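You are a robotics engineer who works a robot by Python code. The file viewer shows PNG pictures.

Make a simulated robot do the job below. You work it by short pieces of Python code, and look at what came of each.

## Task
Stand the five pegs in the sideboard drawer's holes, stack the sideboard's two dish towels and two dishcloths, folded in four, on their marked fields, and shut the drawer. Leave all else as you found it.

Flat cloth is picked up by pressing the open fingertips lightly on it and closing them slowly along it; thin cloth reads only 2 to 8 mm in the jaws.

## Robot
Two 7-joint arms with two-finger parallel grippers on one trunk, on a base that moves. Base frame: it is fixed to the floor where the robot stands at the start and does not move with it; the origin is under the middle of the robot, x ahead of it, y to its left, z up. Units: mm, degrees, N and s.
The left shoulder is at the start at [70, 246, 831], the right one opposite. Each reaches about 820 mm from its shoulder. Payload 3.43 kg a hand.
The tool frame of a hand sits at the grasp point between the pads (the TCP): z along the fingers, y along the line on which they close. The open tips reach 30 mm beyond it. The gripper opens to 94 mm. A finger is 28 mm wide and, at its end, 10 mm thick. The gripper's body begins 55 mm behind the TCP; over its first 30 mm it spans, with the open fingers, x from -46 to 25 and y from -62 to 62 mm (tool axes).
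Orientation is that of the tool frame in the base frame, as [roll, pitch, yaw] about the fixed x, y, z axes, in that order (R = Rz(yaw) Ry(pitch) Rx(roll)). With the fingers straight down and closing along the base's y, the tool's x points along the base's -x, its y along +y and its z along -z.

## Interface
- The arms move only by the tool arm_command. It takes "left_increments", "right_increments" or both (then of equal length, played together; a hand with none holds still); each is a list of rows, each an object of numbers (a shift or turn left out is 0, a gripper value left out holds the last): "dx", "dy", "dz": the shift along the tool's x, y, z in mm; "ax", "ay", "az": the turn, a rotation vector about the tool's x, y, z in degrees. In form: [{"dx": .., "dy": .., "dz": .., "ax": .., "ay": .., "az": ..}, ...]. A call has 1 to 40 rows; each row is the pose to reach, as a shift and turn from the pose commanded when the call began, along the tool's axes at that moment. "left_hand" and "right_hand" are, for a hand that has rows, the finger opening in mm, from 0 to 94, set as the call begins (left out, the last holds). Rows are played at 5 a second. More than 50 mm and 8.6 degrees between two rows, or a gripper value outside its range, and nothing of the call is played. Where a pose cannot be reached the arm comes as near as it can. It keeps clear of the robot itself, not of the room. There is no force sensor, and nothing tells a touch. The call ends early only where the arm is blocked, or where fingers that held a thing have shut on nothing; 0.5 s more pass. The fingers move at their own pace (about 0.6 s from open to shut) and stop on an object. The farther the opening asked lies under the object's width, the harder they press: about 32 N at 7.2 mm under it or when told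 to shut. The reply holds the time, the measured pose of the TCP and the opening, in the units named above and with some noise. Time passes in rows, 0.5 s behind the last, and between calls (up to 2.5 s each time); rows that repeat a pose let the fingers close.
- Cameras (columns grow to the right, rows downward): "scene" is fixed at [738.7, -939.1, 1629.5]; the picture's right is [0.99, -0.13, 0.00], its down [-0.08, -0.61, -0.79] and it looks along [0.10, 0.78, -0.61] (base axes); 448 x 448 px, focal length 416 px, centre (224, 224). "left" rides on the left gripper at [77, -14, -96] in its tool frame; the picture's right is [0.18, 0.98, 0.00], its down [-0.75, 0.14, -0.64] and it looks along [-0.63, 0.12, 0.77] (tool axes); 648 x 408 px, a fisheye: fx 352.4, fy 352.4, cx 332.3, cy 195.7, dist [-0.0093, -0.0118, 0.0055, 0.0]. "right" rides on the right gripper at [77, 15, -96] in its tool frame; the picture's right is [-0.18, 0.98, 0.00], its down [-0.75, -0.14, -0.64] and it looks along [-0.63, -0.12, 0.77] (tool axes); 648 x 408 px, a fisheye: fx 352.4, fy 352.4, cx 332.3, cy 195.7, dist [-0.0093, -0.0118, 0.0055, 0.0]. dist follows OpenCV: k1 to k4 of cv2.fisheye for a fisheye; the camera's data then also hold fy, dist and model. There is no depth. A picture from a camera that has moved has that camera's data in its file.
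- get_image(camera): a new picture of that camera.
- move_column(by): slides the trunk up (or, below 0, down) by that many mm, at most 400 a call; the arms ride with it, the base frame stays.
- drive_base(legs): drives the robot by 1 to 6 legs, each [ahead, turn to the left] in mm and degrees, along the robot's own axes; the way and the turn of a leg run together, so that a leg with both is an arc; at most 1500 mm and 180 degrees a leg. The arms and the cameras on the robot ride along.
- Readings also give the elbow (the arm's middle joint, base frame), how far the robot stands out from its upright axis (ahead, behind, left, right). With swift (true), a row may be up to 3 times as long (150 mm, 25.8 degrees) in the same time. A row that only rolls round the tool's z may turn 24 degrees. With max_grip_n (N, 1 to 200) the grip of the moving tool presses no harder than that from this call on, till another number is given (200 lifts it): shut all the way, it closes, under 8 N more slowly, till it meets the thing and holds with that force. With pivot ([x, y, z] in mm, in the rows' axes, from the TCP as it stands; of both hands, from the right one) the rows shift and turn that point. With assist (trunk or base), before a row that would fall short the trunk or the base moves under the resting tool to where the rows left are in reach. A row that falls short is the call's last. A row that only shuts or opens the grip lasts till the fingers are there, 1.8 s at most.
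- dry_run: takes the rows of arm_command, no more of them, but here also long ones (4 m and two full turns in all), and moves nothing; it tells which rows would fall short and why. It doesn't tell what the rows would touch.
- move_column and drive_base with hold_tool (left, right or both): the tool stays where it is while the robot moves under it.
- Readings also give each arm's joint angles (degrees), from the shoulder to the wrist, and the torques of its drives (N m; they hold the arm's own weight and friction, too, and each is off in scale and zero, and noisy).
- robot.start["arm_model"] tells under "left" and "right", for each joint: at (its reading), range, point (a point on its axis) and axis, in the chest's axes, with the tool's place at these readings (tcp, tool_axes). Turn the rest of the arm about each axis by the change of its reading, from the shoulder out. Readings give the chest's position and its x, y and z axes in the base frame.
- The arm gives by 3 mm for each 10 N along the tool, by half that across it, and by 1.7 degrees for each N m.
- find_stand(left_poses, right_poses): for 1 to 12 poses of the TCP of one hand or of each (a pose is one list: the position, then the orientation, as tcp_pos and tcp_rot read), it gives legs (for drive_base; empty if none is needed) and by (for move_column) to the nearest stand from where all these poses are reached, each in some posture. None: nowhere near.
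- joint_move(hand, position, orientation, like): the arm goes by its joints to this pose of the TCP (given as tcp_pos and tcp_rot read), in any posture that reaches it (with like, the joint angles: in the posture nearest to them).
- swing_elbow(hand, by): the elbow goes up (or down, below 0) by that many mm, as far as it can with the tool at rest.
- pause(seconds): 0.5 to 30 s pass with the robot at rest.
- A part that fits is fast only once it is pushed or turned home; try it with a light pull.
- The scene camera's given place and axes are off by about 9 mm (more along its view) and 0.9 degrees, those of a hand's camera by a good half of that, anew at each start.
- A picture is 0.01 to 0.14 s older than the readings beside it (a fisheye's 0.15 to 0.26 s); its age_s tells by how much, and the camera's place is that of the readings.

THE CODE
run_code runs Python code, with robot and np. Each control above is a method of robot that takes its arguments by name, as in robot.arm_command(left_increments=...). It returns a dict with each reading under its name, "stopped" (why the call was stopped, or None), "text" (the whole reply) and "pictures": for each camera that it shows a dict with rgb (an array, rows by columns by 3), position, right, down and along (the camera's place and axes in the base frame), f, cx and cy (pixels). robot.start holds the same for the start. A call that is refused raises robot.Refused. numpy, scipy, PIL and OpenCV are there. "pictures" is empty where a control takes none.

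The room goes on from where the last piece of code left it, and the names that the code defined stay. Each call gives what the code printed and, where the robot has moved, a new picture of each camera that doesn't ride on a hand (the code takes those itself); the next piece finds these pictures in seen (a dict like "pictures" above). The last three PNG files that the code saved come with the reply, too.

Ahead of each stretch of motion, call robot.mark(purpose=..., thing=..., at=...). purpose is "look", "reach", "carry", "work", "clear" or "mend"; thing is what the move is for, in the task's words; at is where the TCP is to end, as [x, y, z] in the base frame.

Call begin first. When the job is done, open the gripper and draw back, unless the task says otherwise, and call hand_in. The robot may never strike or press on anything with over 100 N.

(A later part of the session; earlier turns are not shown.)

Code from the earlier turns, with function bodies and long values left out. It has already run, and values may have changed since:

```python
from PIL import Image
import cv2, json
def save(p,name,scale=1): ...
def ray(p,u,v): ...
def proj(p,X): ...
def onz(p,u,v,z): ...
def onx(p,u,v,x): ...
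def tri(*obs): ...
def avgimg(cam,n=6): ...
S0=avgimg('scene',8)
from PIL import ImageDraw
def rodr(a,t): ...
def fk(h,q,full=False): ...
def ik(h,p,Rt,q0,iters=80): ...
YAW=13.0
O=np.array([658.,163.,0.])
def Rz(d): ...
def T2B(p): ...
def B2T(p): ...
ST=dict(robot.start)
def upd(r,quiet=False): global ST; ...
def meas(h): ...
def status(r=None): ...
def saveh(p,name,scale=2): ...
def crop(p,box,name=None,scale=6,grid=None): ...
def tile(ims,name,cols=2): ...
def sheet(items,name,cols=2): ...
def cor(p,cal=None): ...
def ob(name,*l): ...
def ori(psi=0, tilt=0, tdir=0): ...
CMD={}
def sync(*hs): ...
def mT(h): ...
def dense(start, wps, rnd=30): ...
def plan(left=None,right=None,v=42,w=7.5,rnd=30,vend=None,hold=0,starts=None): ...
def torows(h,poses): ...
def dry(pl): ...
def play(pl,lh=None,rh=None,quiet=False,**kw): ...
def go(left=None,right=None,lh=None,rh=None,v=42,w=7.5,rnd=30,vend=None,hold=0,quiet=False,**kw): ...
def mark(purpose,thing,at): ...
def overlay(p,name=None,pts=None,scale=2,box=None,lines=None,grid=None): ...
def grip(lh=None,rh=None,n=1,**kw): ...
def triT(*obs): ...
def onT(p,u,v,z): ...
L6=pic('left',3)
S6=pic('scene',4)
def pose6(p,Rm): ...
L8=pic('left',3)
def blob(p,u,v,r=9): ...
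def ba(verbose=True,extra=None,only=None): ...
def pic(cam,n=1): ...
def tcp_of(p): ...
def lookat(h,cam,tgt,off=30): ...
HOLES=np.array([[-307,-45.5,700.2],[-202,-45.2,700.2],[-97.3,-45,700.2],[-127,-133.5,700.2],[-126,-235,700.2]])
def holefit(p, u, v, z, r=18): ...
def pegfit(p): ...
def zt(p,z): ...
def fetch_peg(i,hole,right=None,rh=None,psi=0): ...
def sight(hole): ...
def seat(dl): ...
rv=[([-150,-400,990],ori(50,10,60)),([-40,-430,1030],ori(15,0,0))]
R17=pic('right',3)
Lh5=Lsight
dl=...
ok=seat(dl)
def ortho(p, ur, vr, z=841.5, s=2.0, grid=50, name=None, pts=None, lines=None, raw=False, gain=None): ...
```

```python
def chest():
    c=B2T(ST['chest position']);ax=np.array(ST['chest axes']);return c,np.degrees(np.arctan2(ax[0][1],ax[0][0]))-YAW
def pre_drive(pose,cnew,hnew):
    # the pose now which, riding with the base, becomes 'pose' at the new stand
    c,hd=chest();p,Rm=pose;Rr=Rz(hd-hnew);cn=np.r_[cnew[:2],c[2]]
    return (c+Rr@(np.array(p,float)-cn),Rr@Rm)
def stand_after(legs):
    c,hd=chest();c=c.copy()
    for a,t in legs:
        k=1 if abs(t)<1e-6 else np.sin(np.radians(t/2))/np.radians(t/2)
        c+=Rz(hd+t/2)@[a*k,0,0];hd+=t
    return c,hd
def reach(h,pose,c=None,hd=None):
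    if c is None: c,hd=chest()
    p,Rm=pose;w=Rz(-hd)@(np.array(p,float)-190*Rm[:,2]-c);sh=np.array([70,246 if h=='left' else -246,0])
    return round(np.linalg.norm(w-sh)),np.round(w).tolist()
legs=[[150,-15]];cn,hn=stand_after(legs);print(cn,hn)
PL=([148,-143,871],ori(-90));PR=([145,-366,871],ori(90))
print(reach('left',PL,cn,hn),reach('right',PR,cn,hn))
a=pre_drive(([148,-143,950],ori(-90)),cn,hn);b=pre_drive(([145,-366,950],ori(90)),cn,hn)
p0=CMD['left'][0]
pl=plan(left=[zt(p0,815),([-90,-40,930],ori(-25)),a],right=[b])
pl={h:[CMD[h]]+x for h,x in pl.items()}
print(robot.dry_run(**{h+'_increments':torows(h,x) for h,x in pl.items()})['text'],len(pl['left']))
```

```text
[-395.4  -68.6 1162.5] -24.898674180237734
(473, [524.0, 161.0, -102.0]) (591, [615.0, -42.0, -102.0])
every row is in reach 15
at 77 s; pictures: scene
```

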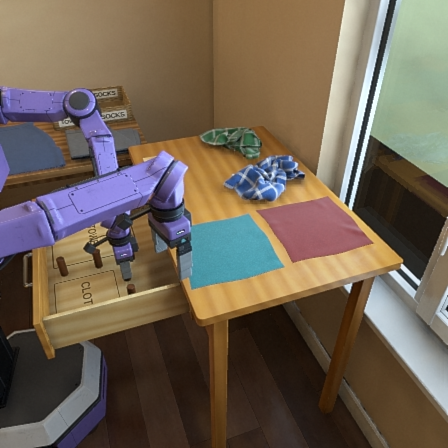

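```python
mark('reach','teal dishcloth',[148,-143,870])
r=play(pl,lh=46,rh=46,quiet=True)
L18=pic('left',3)
r=upd(robot.drive_base(legs=legs));sync()
L19=pic('left',3);R19=pic('right',3);S19=pic('scene',4)
tile([overlay(L18,None,{i+1:X+[0,0,64.5] for i,X in enumerate(HOLES)},scale=1.2),overlay(L19,None,scale=1.2),overlay(R19,None,scale=1.2),crop(S19,(0,100,300,400),None,2)],'a.png')
```

```text
left T [ 149.3 -145.1  948.8] z [-0.0, 0.0, -1.0] y [1.0, -0.0, -0.0] gap 45.5 q [105, 39, 68, 96, -52, -91, 16]
right T [ 145.6 -367.8  949. ] z [-0.0, 0.0, -1.0] y [-1.0, -0.0, 0.0] gap 46.0 q [90, 9, 86, 54, -55, -105, -36]
t 86.2 chest T [-393.3  -69.4 1161.6] hd -25.06
at 86 s; pictures: scene, a.png
```

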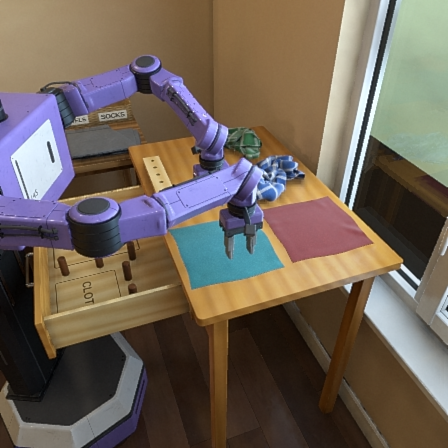

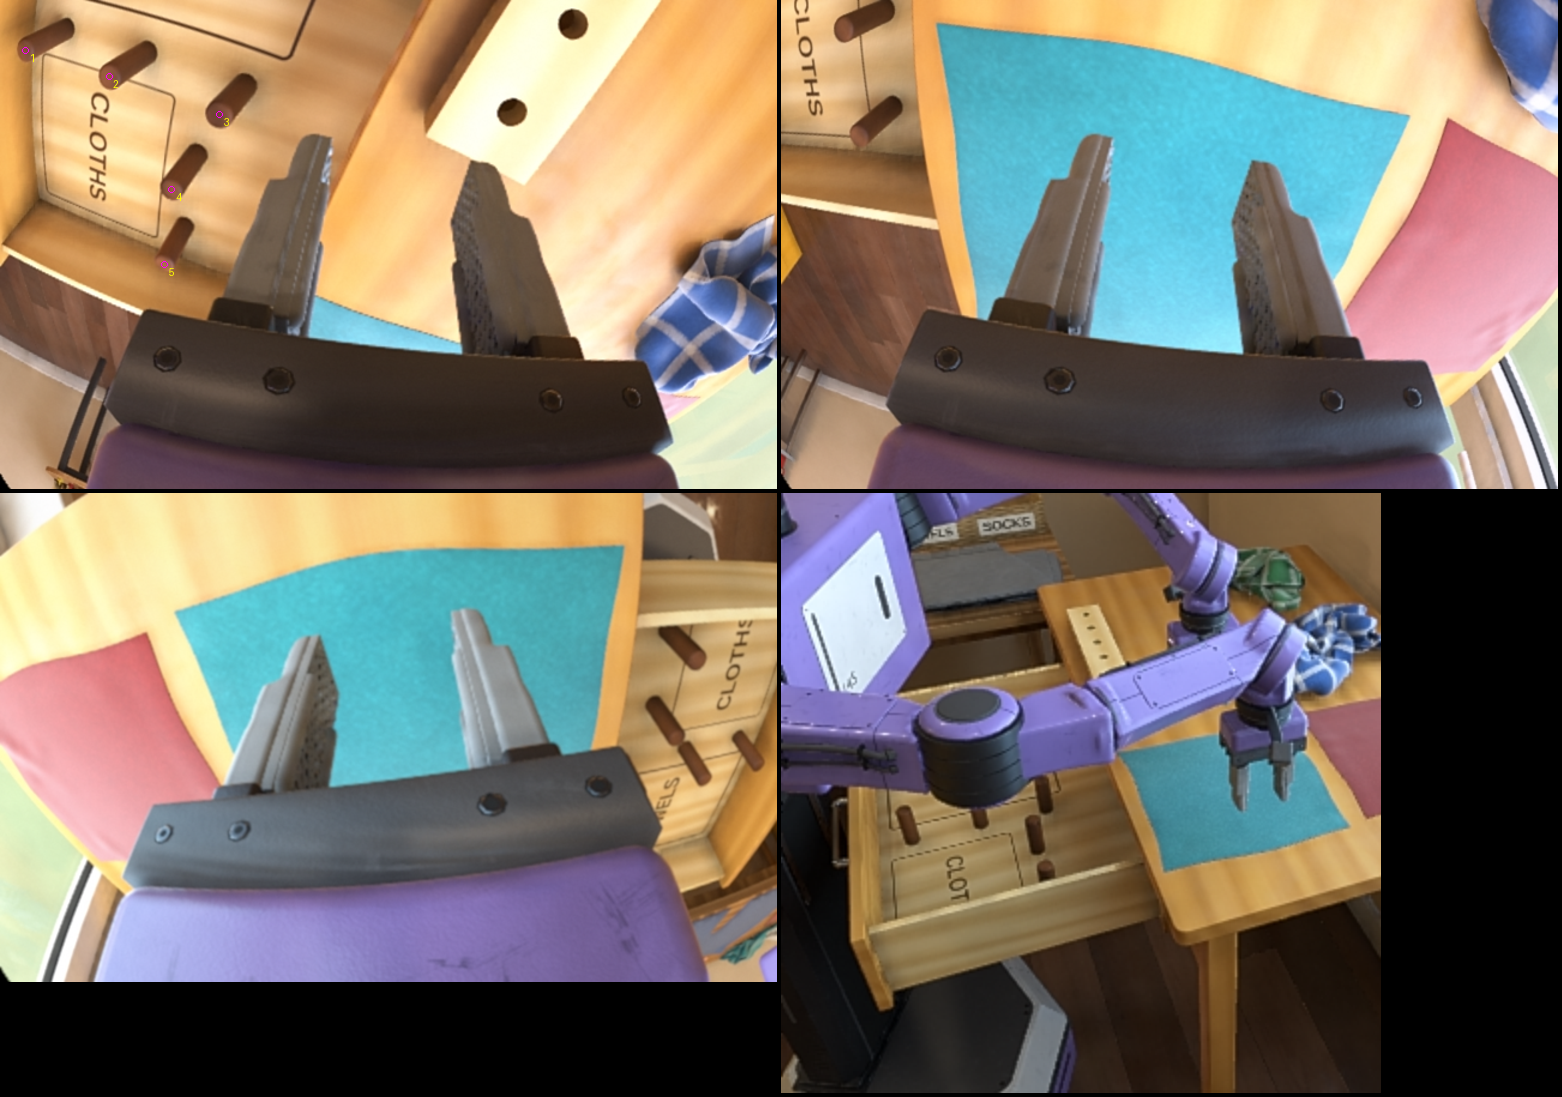

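```python
tile([ortho(L19,(-20,330),(-420,-80),s=2),ortho(R19,(-20,330),(-420,-80),s=2)],'b.png')
tq0={h:np.array(ST[h+'_joint torques']) for h in CMD}
def force(h,tq0):
    T,Rc,pts,axs=fk(h,ST[h+'_joint angles'],True);J=np.cross(axs,T+30*Rc[:,2]-pts)/1000
    d=np.array(ST[h+'_joint torques'])-tq0;return np.linalg.lstsq(J[:4],d[:4],rcond=None)[0]
r=go(left=[([147.5,-142,868.5],ori(-90))],right=[([144.5,-366,868.5],ori(90))],v=25,vend=3)
L20=pic('left',3);R20=pic('right',3)
print(ST['left_joint torques'],ST['right_joint torques'],tq0)
tile([overlay(L20,None,scale=1.2),overlay(R20,None,scale=1.2)],'a.png')
```

```text
left T [ 147.  -141.7  872. ] z [0.0, 0.0, -1.0] y [1.0, -0.0, 0.0] gap 45.5 q [97, 37, 65, 94, -62, -82, 13]
right T [ 144.2 -365.1  871.4] z [-0.0, -0.0, -1.0] y [-1.0, -0.0, 0.0] gap 46.0 q [82, 7, 84, 50, -63, -96, -42]
t 88.0 chest T [-395.   -68.3 1162.8] hd -25.0
rows 6 err {'left': array([-0.5,  0.3,  3.5]), 'right': array([-0.3,  0.9,  2.9])} {'left': np.float64(0.17), 'right': np.float64(0.2)}
[12.33, -0.3, 6.98, -0.03, 0.18, 0.2, 0.03] [17.75, -0.28, 3.97, 0.51, -0.12, -0.19, 0.15] {'left': array([15. , -0.8,  9.8, -2.1,  0. ,  0. , -0. ]), 'right': array([21.1, -0.4,  6.7, -0.2, -0.2, -0. ,  0.1])}
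at 88 s; pictures: scene, b.png, a.png
```

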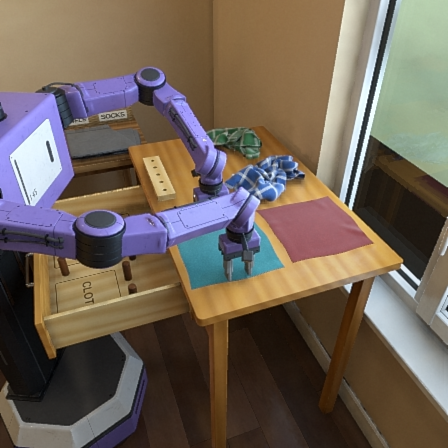

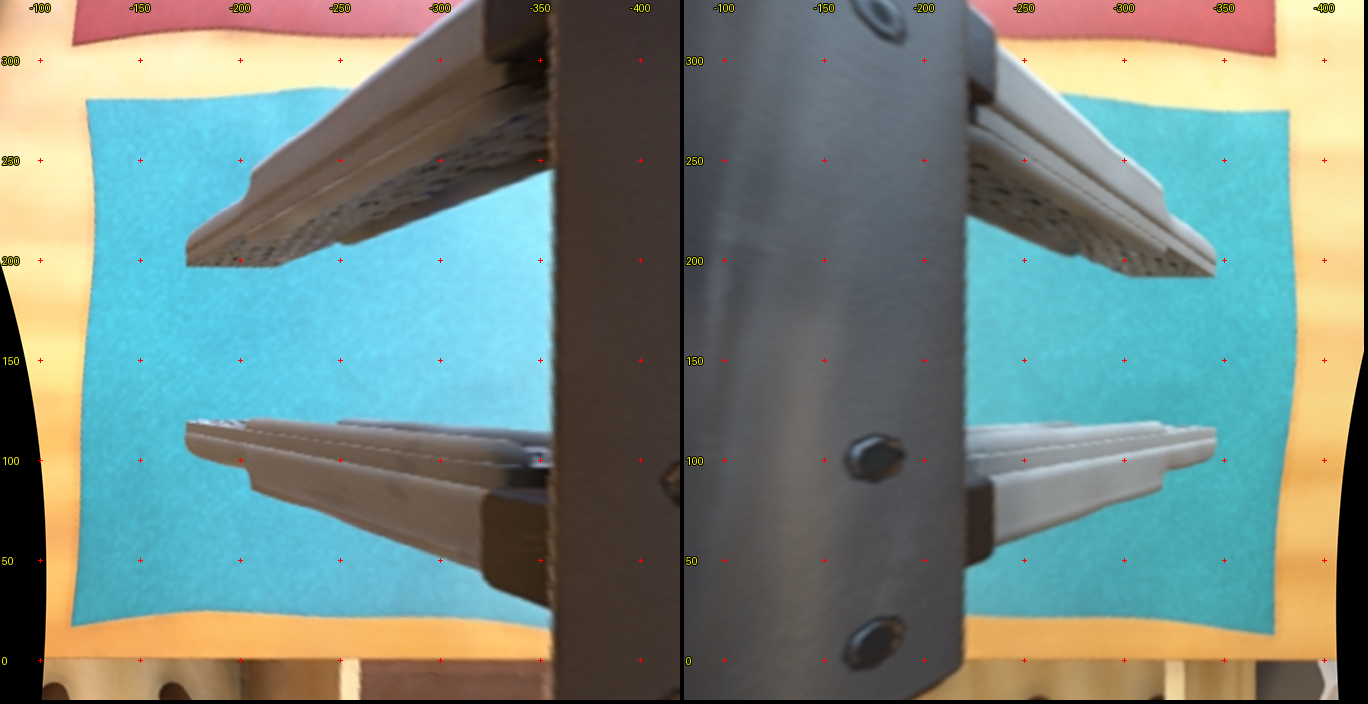

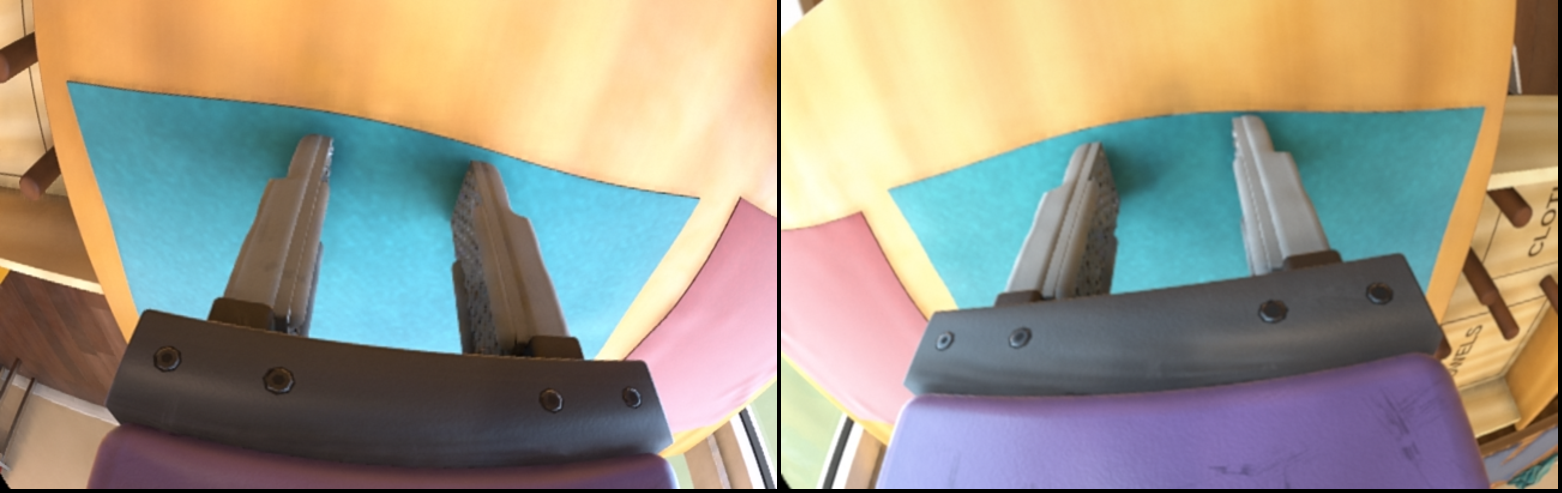

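```python
mark('work','teal dishcloth',[147,-142,872])
r=grip(lh=0,rh=0,n=5,max_grip_n=20)
def hands(name='a.png',sc=1.2,n=2):
    global Lh,Rh
    Lh=pic('left',n);Rh=pic('right',n);tile([overlay(Lh,None,scale=sc),overlay(Rh,None,scale=sc)],name)
hands()
```

```text
left T [ 146.7 -141.7  872. ] z [0.0, -0.0, -1.0] y [1.0, -0.0, 0.0] gap 2.6 q [97, 38, 65, 94, -63, -81, 13]
right T [ 143.4 -365.2  871.5] z [0.0, -0.0, -1.0] y [-1.0, 0.0, -0.0] gap 2.6 q [82, 7, 84, 51, -63, -96, -41]
t 90.5 chest T [-395.1  -68.6 1162.6] hd -25.01
rows 5 err {'left': array([-0.8,  0.3,  3.5]), 'right': array([-1.1,  0.8,  3. ])} {'left': np.float64(0.3), 'right': np.float64(0.17)}
at 91 s; pictures: scene, a.png
```

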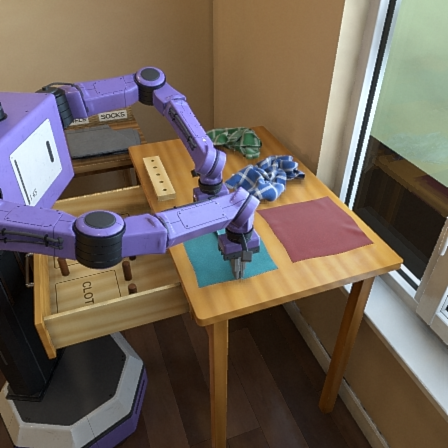

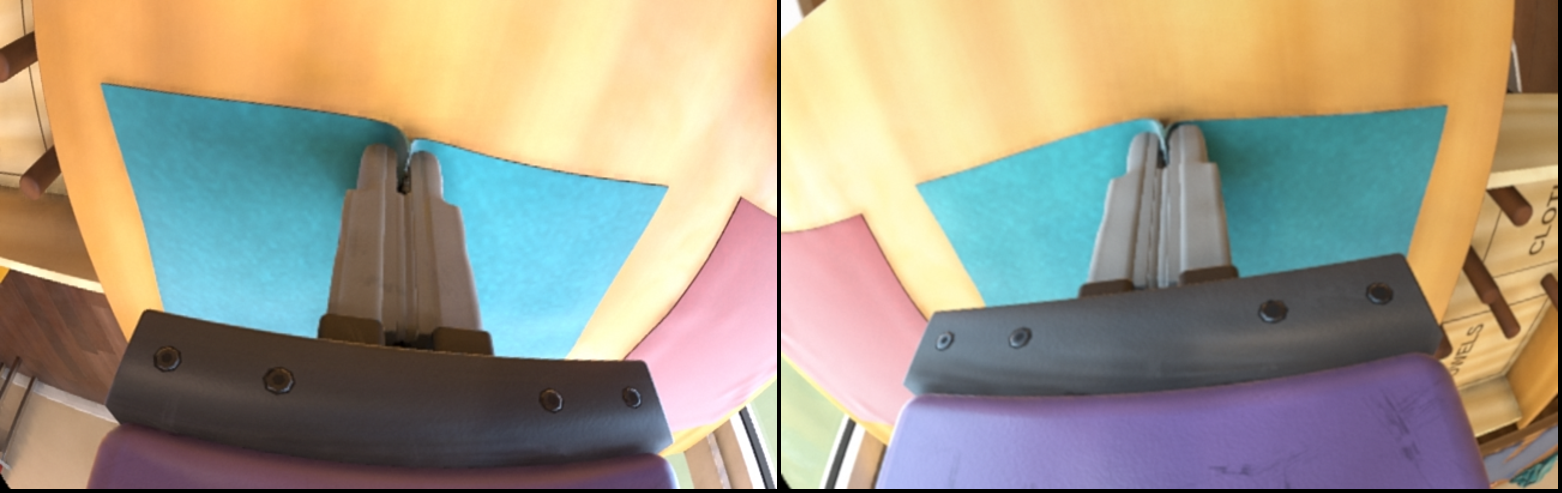

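```python
def tip(p,Rm): return (np.array(p,float)-30*Rm[:,2],Rm)
a=[tip([150,-141,890],ori(-90,4,0)),tip([186,-140.5,962],ori(-90,14,0))]
b=[tip([148,-366,890],ori(90,4,0)),tip([186,-366.5,962],ori(90,14,0))]
pl=plan(left=a,right=b,v=24,vend=6)
print(robot.dry_run(**{h+'_increments':torows(h,x) for h,x in pl.items()})['text'])
mark('work','teal dishcloth',a[-1][0])
r=play(pl)
hands();S21=pic('scene',4);crop(S21,(170,160,330,300),'b.png',6,10)
```

```text
every row is in reach
left T [ 178.2 -139.7  991.2] z [0.24, -0.01, -0.97] y [0.97, -0.0, 0.24] gap 2.6 q [111, 41, 67, 101, -63, -91, 20]
right T [ 178.2 -365.2  991.5] z [0.24, 0.0, -0.97] y [-0.97, -0.0, -0.24] gap 2.6 q [93, 12, 88, 61, -65, -92, -38]
t 92.7 chest T [-393.7  -68.9 1160.6] hd -25.01
rows 8 err {'left': array([-0.5,  0.8,  0.1]), 'right': array([-0.5,  1.3,  0.4])} {'left': np.float64(0.41), 'right': np.float64(0.1)}
at 93 s; pictures: scene, a.png, b.png
```

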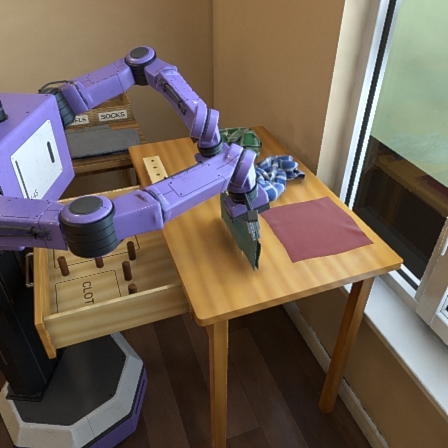

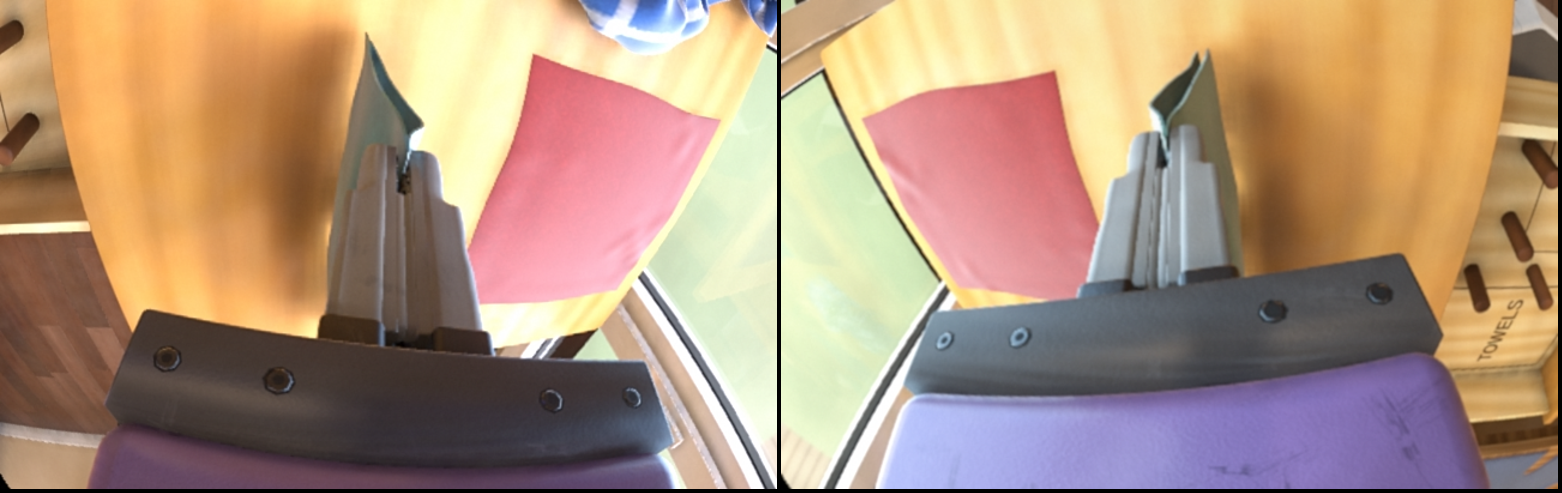

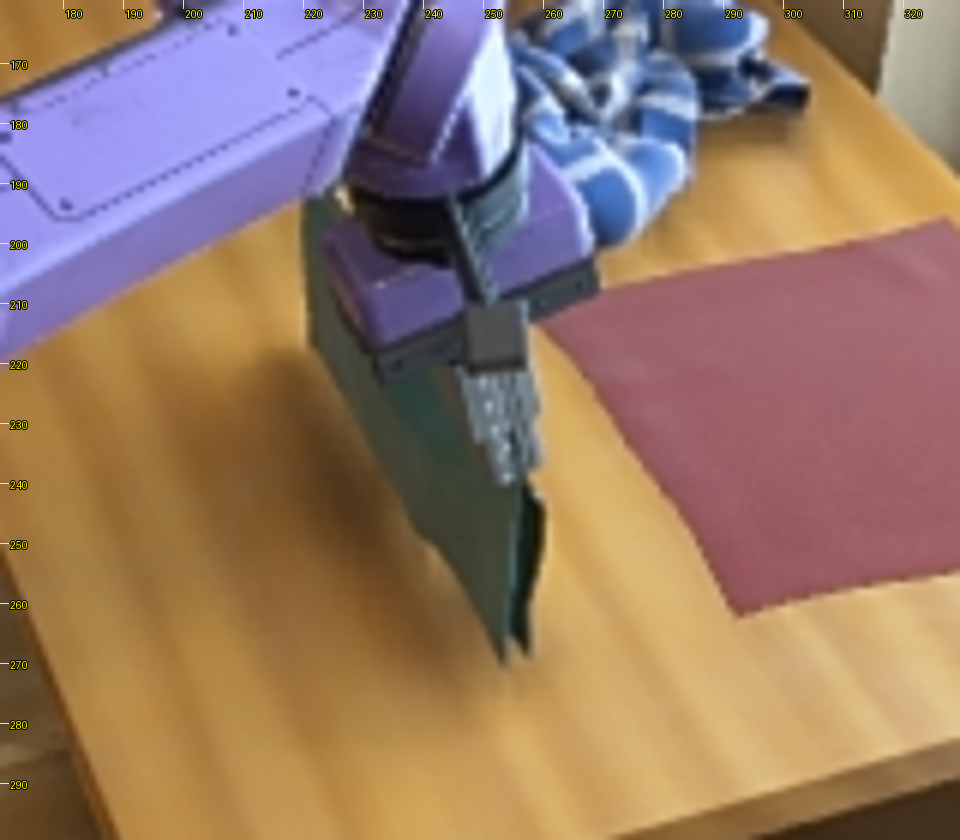

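```python
path=[(160,938,19),(120,905,27),(84,868,35),(64,850,40)]
a=[tip([u,-140.5,z],ori(-90,t,0)) for u,z,t in path];b=[tip([u,-366.5,z],ori(90,t,0)) for u,z,t in path]
pl=plan(left=a,right=b,v=22,vend=8)
d=robot.dry_run(**{h+'_increments':torows(h,x) for h,x in pl.items()})['text'];print(d)
mark('work','teal dishcloth',a[-1][0])
if 'every' in d:
    r=play(pl)
    hands();S22=pic('scene',4);crop(S22,(150,180,310,300),'b.png',6,10)
```

```text
every row is in reach
left T [  44.5 -140.2  873.2] z [0.64, 0.0, -0.77] y [0.77, 0.0, 0.64] gap 2.6 q [105, 24, 51, 127, -100, -100, 79]
right T [  44.7 -365.1  873.9] z [0.64, -0.0, -0.77] y [-0.77, -0.0, -0.64] gap 2.6 q [78, 46, 79, 115, -126, -62, -10]
t 96.2 chest T [-393.8  -69.  1161. ] hd -25.01
rows 11 err {'left': array([-0.2,  0.3,  0.2]), 'right': array([-0. ,  1.4,  0.9])} {'left': np.float64(0.22), 'right': np.float64(0.24)}
at 96 s; pictures: scene, a.png, b.png
```

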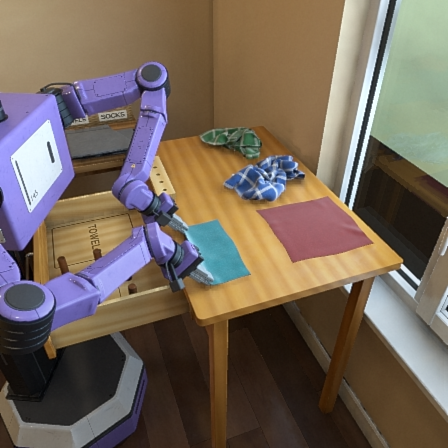

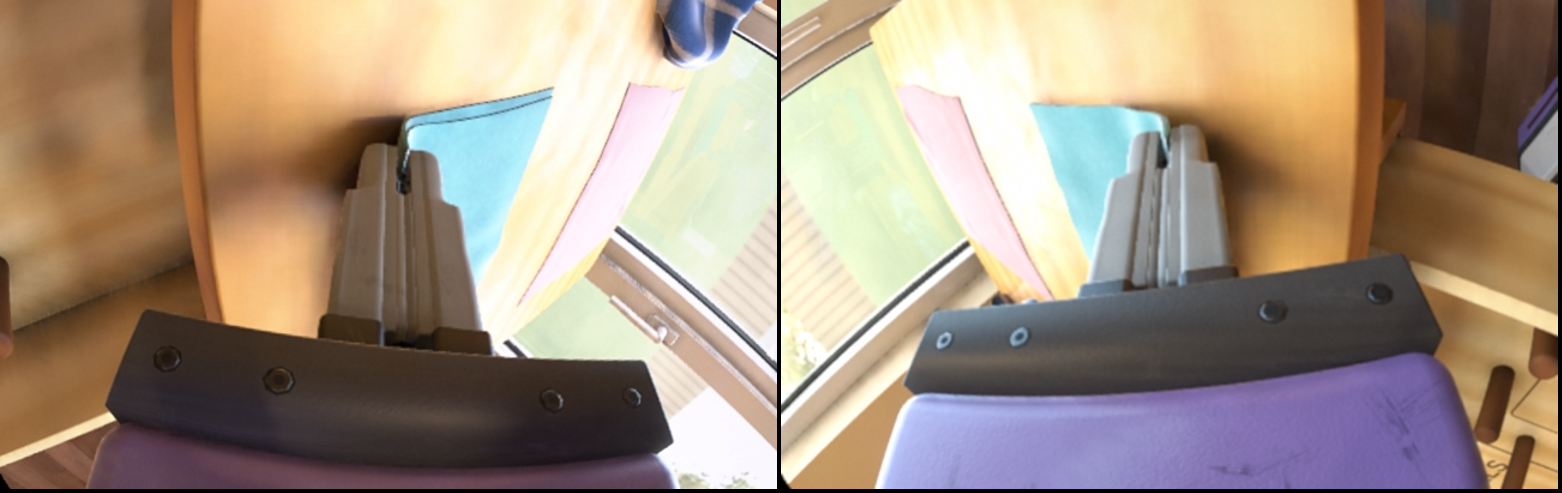

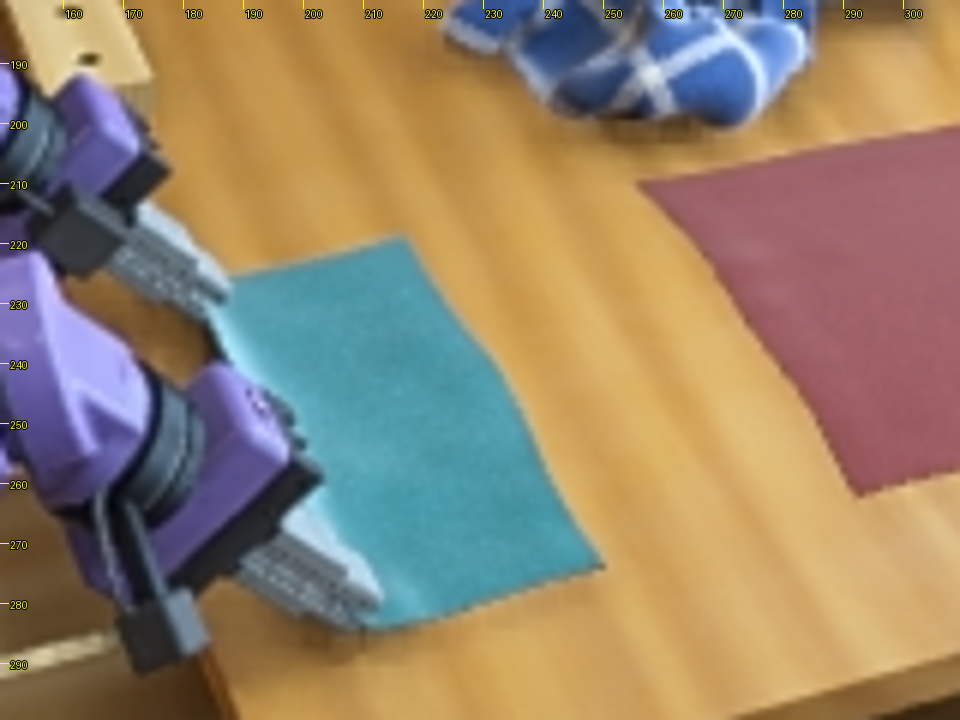

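```python
def dr(pl):
    N=len(next(iter(pl.values())));idx=list(range(N)) if N<=40 else list(np.linspace(0,N-1,40).round().astype(int))
    t=robot.dry_run(**{h+'_increments':torows(h,[x[i] for i in idx]) for h,x in pl.items()})['text'];print(N,'rows:',t);return 'every row' in t
relL=[tip([58,-140.5,855],ori(-90,40,0)),tip([22,-140.5,872],ori(-90,38,0)),tip([30,-135,925],ori(-100,25,0))]
relR=[tip([58,-366.5,855],ori(90,40,0)),tip([22,-366.5,872],ori(90,38,0)),tip([15,-360,925],ori(80,28,0))]
for tl,tr in((12,15),(15,20),(10,25),(20,25)):
    a=relL+[tip([165,-215,930],ori(-165,tl,180)),tip([150,-253,870],ori(-180,tl,180)),tip([150,-253,845],ori(-180,tl,180))]
    b=relR+[tip([40,-275,915],ori(15,tr,0)),tip([62,-253,870],ori(0,tr,0)),tip([62,-253,845],ori(0,tr,0))]
    print(tl,tr,reach('left',a[-1]),reach('right',b[-1]));dr(plan(left=a,right=b,rnd=12))
```

```text
12 15 (575, [612.0, 82.0, -101.0]) (457, [439.0, 2.0, -103.0])
18 rows: every row is in reach
15 20 (584, [622.0, 87.0, -103.0]) (440, [423.0, -6.0, -109.0])
18 rows: every row is in reach
10 25 (569, [605.0, 79.0, -99.0]) (425, [407.0, -13.0, -117.0])
18 rows: every row is in reach
20 25 (599, [639.0, 95.0, -109.0]) (425, [407.0, -13.0, -117.0])
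19 rows: every row is in reach
at 96 s; pictures: scene
```

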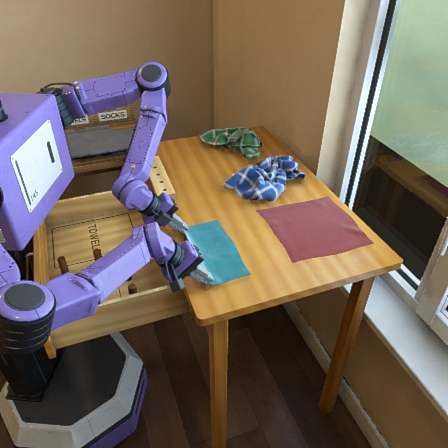

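```python
for sep in (60,88,110,130):
    a=relL+[tip([165,-215,930],ori(-165,0,180)),tip([62+sep,-253,870],ori(-180,0,180))]
    b=relR+[tip([40,-275,915],ori(15,0,0)),tip([62,-253,870],ori(0,0,0))]
    dr(plan(left=a,right=b,rnd=12))
mark('clear','teal dishcloth',relL[-1][0])
pl=plan(left=relL,right=relR,v=25,rnd=12,vend=20);pl={h:[CMD[h]]+x for h,x in pl.items()}
r=play(pl,lh=16,rh=16)
hands();S23=pic('scene',4)
tile([ortho(p,(-20,240),(-420,-80),s=1.5) for p in (S23,Lh,Rh)],'b.png',3)
```

```text
17 rows: left hand would fall short: row 15, 16 (row 15: the arm would meet the other arm; short by 11.0 mm and 2.0 degrees; another posture of the arm reaches the last pose; with assist the robot looks for a place from which the rows are in reach)
right hand would fall short: row 16 (row 16: the arm would meet the other arm; short by 9.0 mm and 2.0 degrees; another posture of the arm reaches the last pose; with assist the robot looks for a place from which the rows are in reach)
17 rows: left hand would fall short: row 17 (row 17: the arm would meet the other arm; short by 5.0 mm and 1.0 degrees; another posture of the arm reaches the last pose; with assist the robot looks for a place from which the rows are in reach)
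17 rows: every row is in reach
17 rows: every row is in reach
left T [  16.6 -134.2  952.5] z [0.42, -0.0, -0.91] y [0.89, -0.17, 0.41] gap 15.6 q [113, 36, 63, 133, -78, -96, 52]
right T [   0.6 -358.9  951.4] z [0.47, 0.0, -0.88] y [-0.87, 0.17, -0.46] gap 15.6 q [89, 49, 84, 124, -95, -79, -3]
t 98.4 chest T [-393.7  -69.  1162. ] hd -25.01
rows 7 err {'left': array([-0.7,  0.8,  0.3]), 'right': array([-0.3,  1.1, -0.1])} {'left': np.float64(0.42), 'right': np.float64(0.29)}
at 98 s; pictures: scene, a.png, b.png
```

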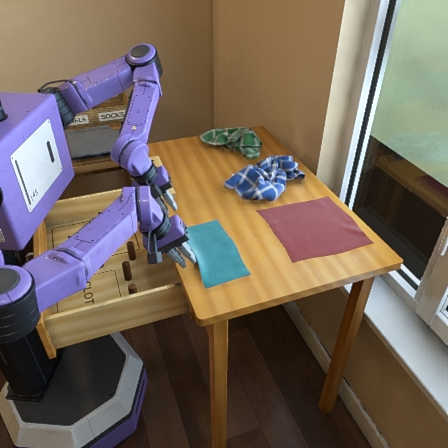

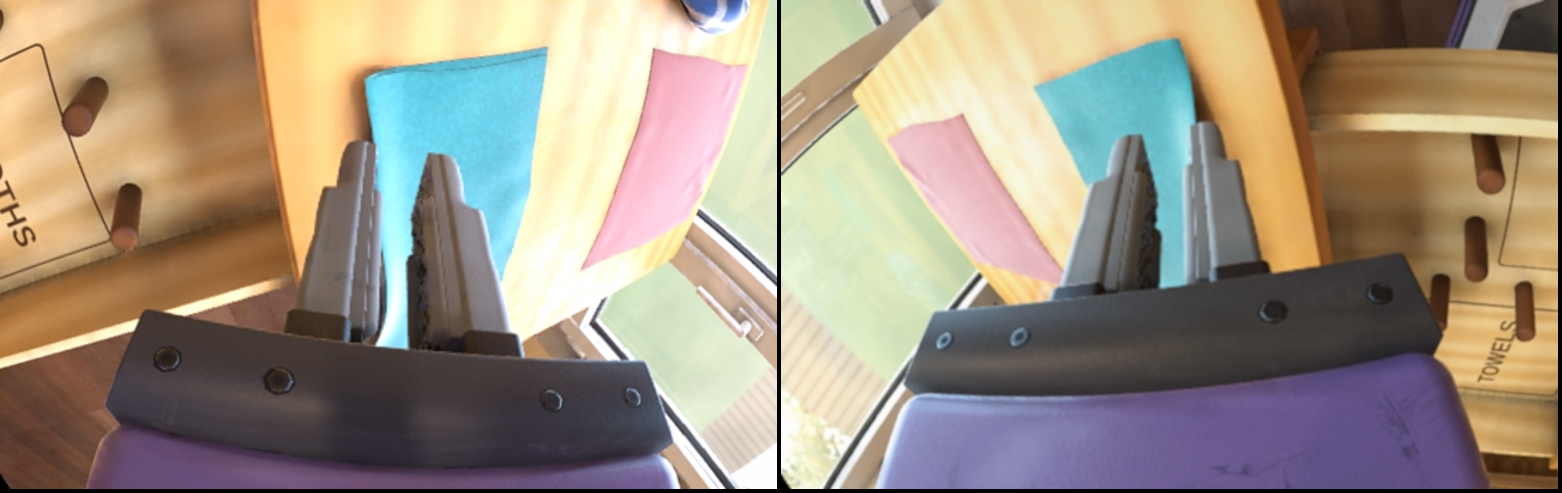

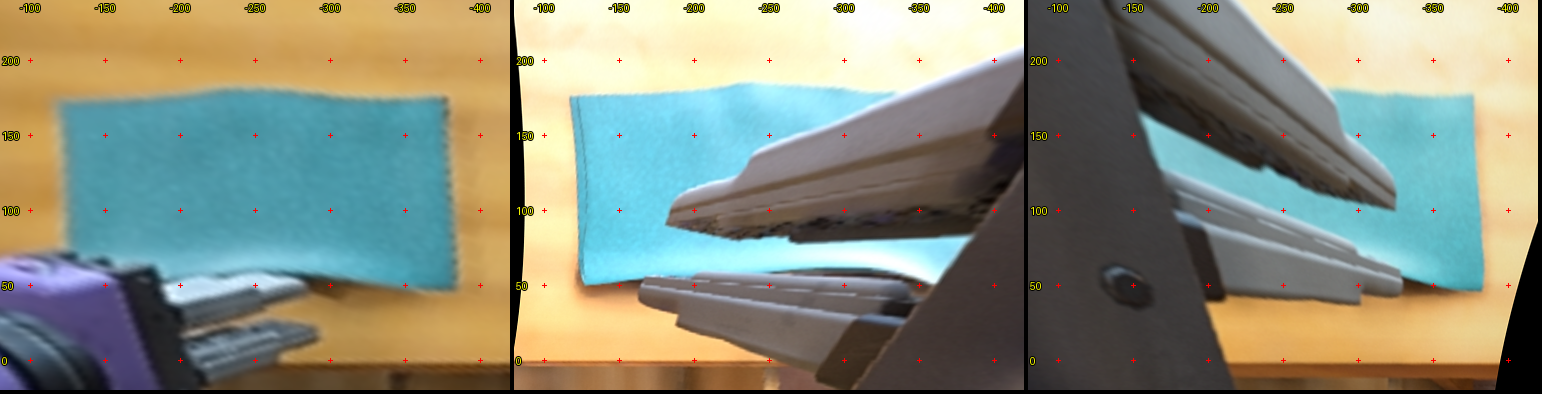

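```python
OL=ori(-180,10,180);OR_=ori(0,12,0)
a=[tip([150,-185,935],ori(-160,8,170)),tip([159,-249.5,885],OL)]
b=[tip([45,-285,920],ori(20,16,0)),tip([72,-254.5,885],OR_)]
pl=plan(left=a,right=b,rnd=25,vend=12)
if dr(pl):
    mark('reach','teal dishcloth',[159,-249.5,872])
    play(pl,lh=50,rh=50);hands(sc=1.2,n=3)
```

```text
14 rows: every row is in reach
left T [ 164.1 -248.5  914.8] z [-0.17, -0.0, -0.98] y [0.0, -1.0, 0.0] gap 49.5 q [87, 17, 84, 62, -47, -104, -78]
right T [  65.2 -253.2  914.7] z [0.21, -0.01, -0.98] y [0.0, 1.0, -0.01] gap 49.5 q [91, 17, 80, 94, -75, -86, 80]
t 102.0 chest T [-393.8  -69.1 1160.1] hd -25.01
rows 14 err {'left': array([-0.1,  1. ,  0.3]), 'right': array([-0.5,  1.3,  0.4])} {'left': np.float64(0.15), 'right': np.float64(0.36)}
at 102 s; pictures: scene, a.png
```

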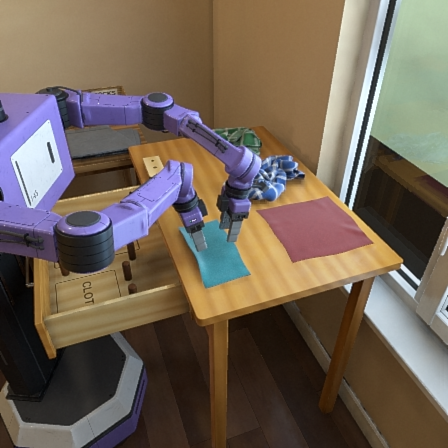

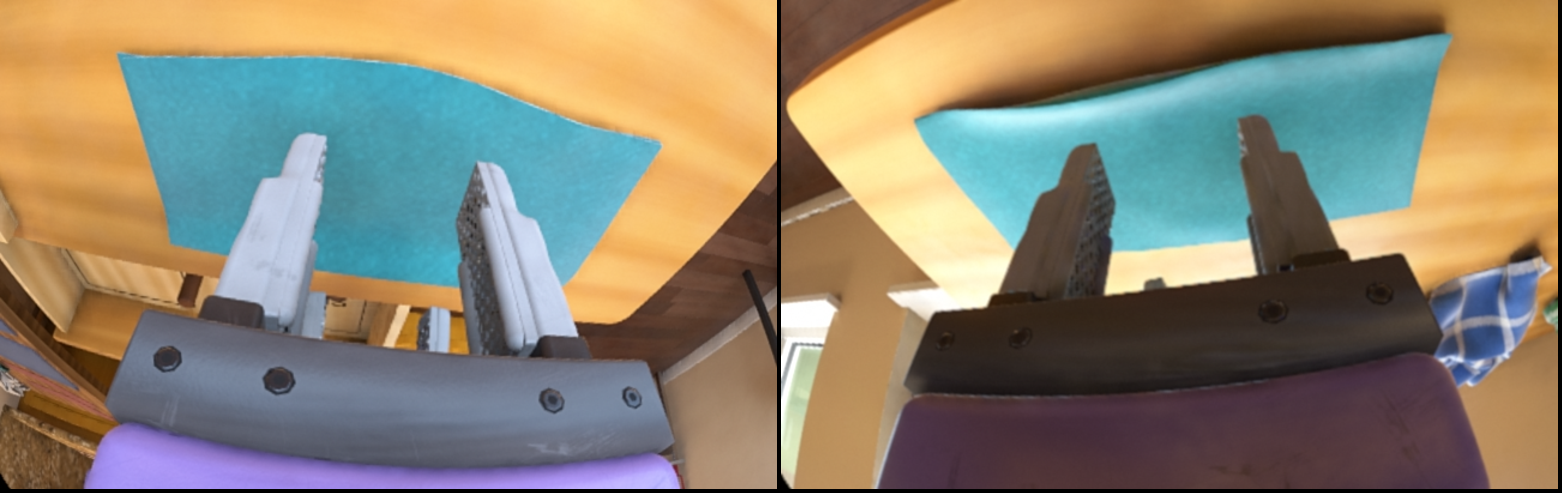

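```python
crop(Rh,(100,10,580,130),'a.png',3,20)
tile([ortho(p,(0,220),(-420,-80),s=2.2) for p in (Lh,Rh)],'b.png',2)
```

```text
at 102 s; pictures: a.png, b.png
```

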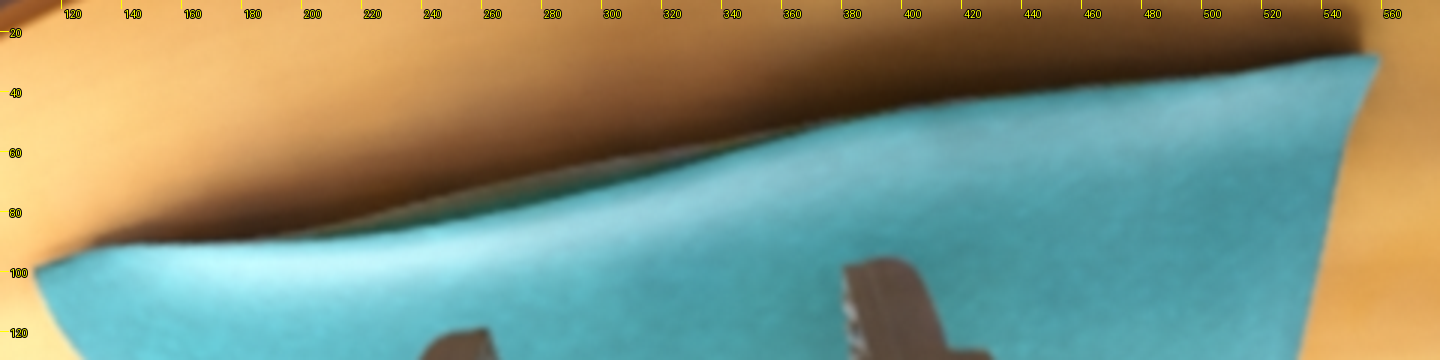

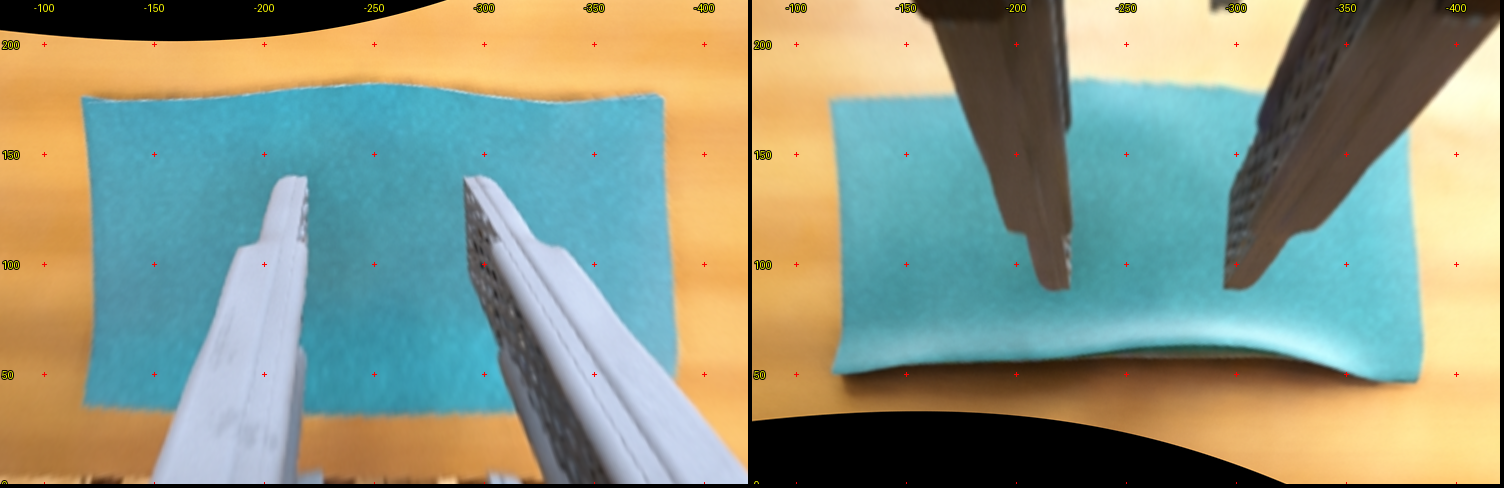

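```python
a=[tip([157,-251,842.3],OL)];b=[tip([76,-255,842.8],OR_)]
go(left=a,right=b,v=20,vend=3)
mark('work','teal dishcloth',a[0][0])
r=grip(lh=0,rh=0,n=1,max_grip_n=20)
hands(n=3)
```

```text
left T [ 161.5 -250.   874.8] z [-0.17, -0.0, -0.99] y [0.0, -1.0, 0.0] gap 49.5 q [84, 15, 83, 59, -51, -99, -82]
right T [  69.  -253.4  874.1] z [0.21, -0.01, -0.98] y [-0.0, 1.0, -0.01] gap 49.5 q [86, 16, 78, 91, -80, -83, 78]
t 103.4 chest T [-394.9  -68.5 1161.1] hd -25.01
rows 5 err {'left': array([-0.7,  1. ,  3. ]), 'right': array([-0.8,  1.6,  2. ])} {'left': np.float64(0.22), 'right': np.float64(0.49)}
left T [ 160.8 -250.5  875.2] z [-0.18, -0.0, -0.98] y [-0.0, -1.0, 0.01] gap 5.1 q [84, 15, 83, 59, -50, -99, -82]
right T [  69.1 -253.8  873.9] z [0.21, -0.0, -0.98] y [0.0, 1.0, -0.0] gap 7.0 q [86, 16, 78, 91, -80, -82, 78]
t 105.3 chest T [-395.   -68.7 1160.9] hd -25.02
rows 1 err {'left': array([-1.4,  0.5,  3.4]), 'right': array([-0.7,  1.2,  1.8])} {'left': np.float64(0.4), 'right': np.float64(0.43)}
at 105 s; pictures: scene, a.png
```

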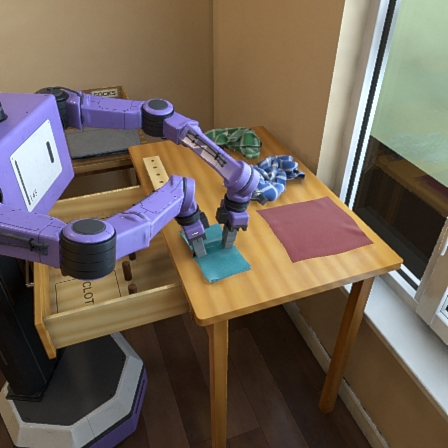

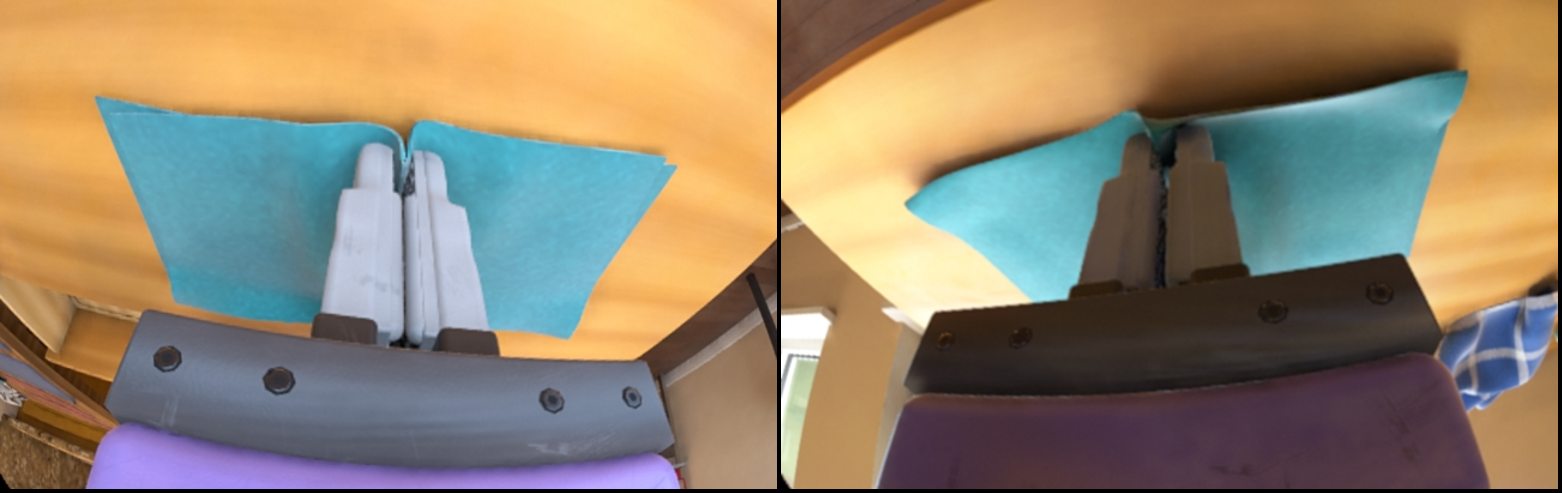

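```python
def tipof(h,measured=False):
    p,Rm=mT(h) if measured else CMD[h];return p+30*Rm[:,2]
def pairframe():
    a,b=tipof('left'),tipof('right');d=a-b;th=np.degrees(np.arctan2(d[1],d[0]))-90
    return (a+b)/2,th,np.linalg.norm(d)
def PF(th,lean=0): return Rz(th)@rodr([0,-1,0],np.radians(lean))   # lean>0: tips point toward the pair's +x (away)
def pairplan(wps,lean0=0,rnd=25,spread=0,start=None,**kw):
    # wps: (centre of the tips, yaw, lean); both hands ride rigidly with that frame
    st=start or CMD
    a,b=[st[h][0]+30*st[h][1][:,2] for h in('left','right')];d=a-b;c=(a+b)/2;th=np.degrees(np.arctan2(d[1],d[0]))-90
    F0=PF(th,lean0);loc={h:(F0.T@(st[h][0]-c),F0.T@st[h][1]) for h in st}
    Pp,Rr,s=dense((c,F0),[(np.array(p,float),PF(t,l)) for p,t,l in wps],rnd)
    idx=np.arange(10,len(s),10);M=Rr.as_matrix();out={}
    for h,sg in(('left',1),('right',-1)):
        out[h]=[(Pp[i]+M[i]@(loc[h][0]+[0,sg*spread/2*min(1,s[i]),0]),M[i]@loc[h][1]) for i in idx]
    return plan(left=out['left'],right=out['right'],rnd=0,starts=st,**kw)
c,th,sep=pairframe();print(c,th,sep)
legs=[[-190,0]];cn,hn=stand_after(legs);print(cn,hn)
tgt=pre_drive(([-300,-177,965],np.eye(3)),cn,hn)[0];print(tgt)
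pl=pairplan([(zt(c,965),th,0),(tgt,0,0)],spread=1.5,v=32,vend=8)
dr(pl)
```

```text
[ 116.5 -253.   842.5] -87.17287542183873 81.1002466087496
[-567.2   11.6 1160.9] -25.016724739414343
[-127.8 -257.3  965. ]
18 rows: every row is in reach
at 105 s; pictures: scene
```

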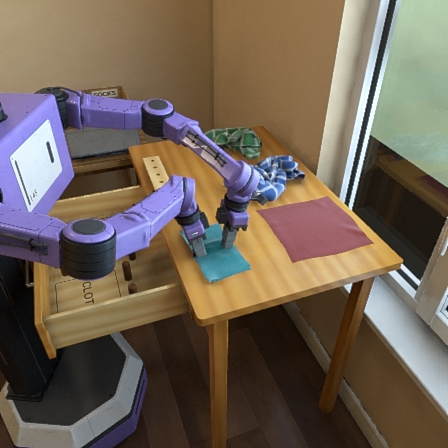

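```python
pl=pairplan([(zt(c,968),th,0),(tgt,1.5,0)],spread=1.5,v=30,vend=8)
mark('carry','teal dishcloth',[-209,-177,738])
r=play(pl)
hands(n=2);S24=pic('scene',4);crop(S24,(90,160,250,320),'b.png',5,10)
```

```text
left T [-129.3 -210.3  994.7] z [-0.0, -0.18, -0.98] y [1.0, -0.02, 0.0] gap 4.6 q [121, 22, 72, 131, -58, -70, 56]
right T [-127.4 -304.2  995. ] z [0.01, 0.21, -0.98] y [-1.0, 0.02, -0.0] gap 3.1 q [87, 53, 97, 133, -50, -102, -2]
t 109.7 chest T [-394.   -69.2 1161.7] hd -25.01
rows 19 err {'left': array([-0.5,  0.6,  0.4]), 'right': array([-0.5,  0.6,  0.4])} {'left': np.float64(0.28), 'right': np.float64(0.21)}
at 110 s; pictures: scene, a.png, b.png
```

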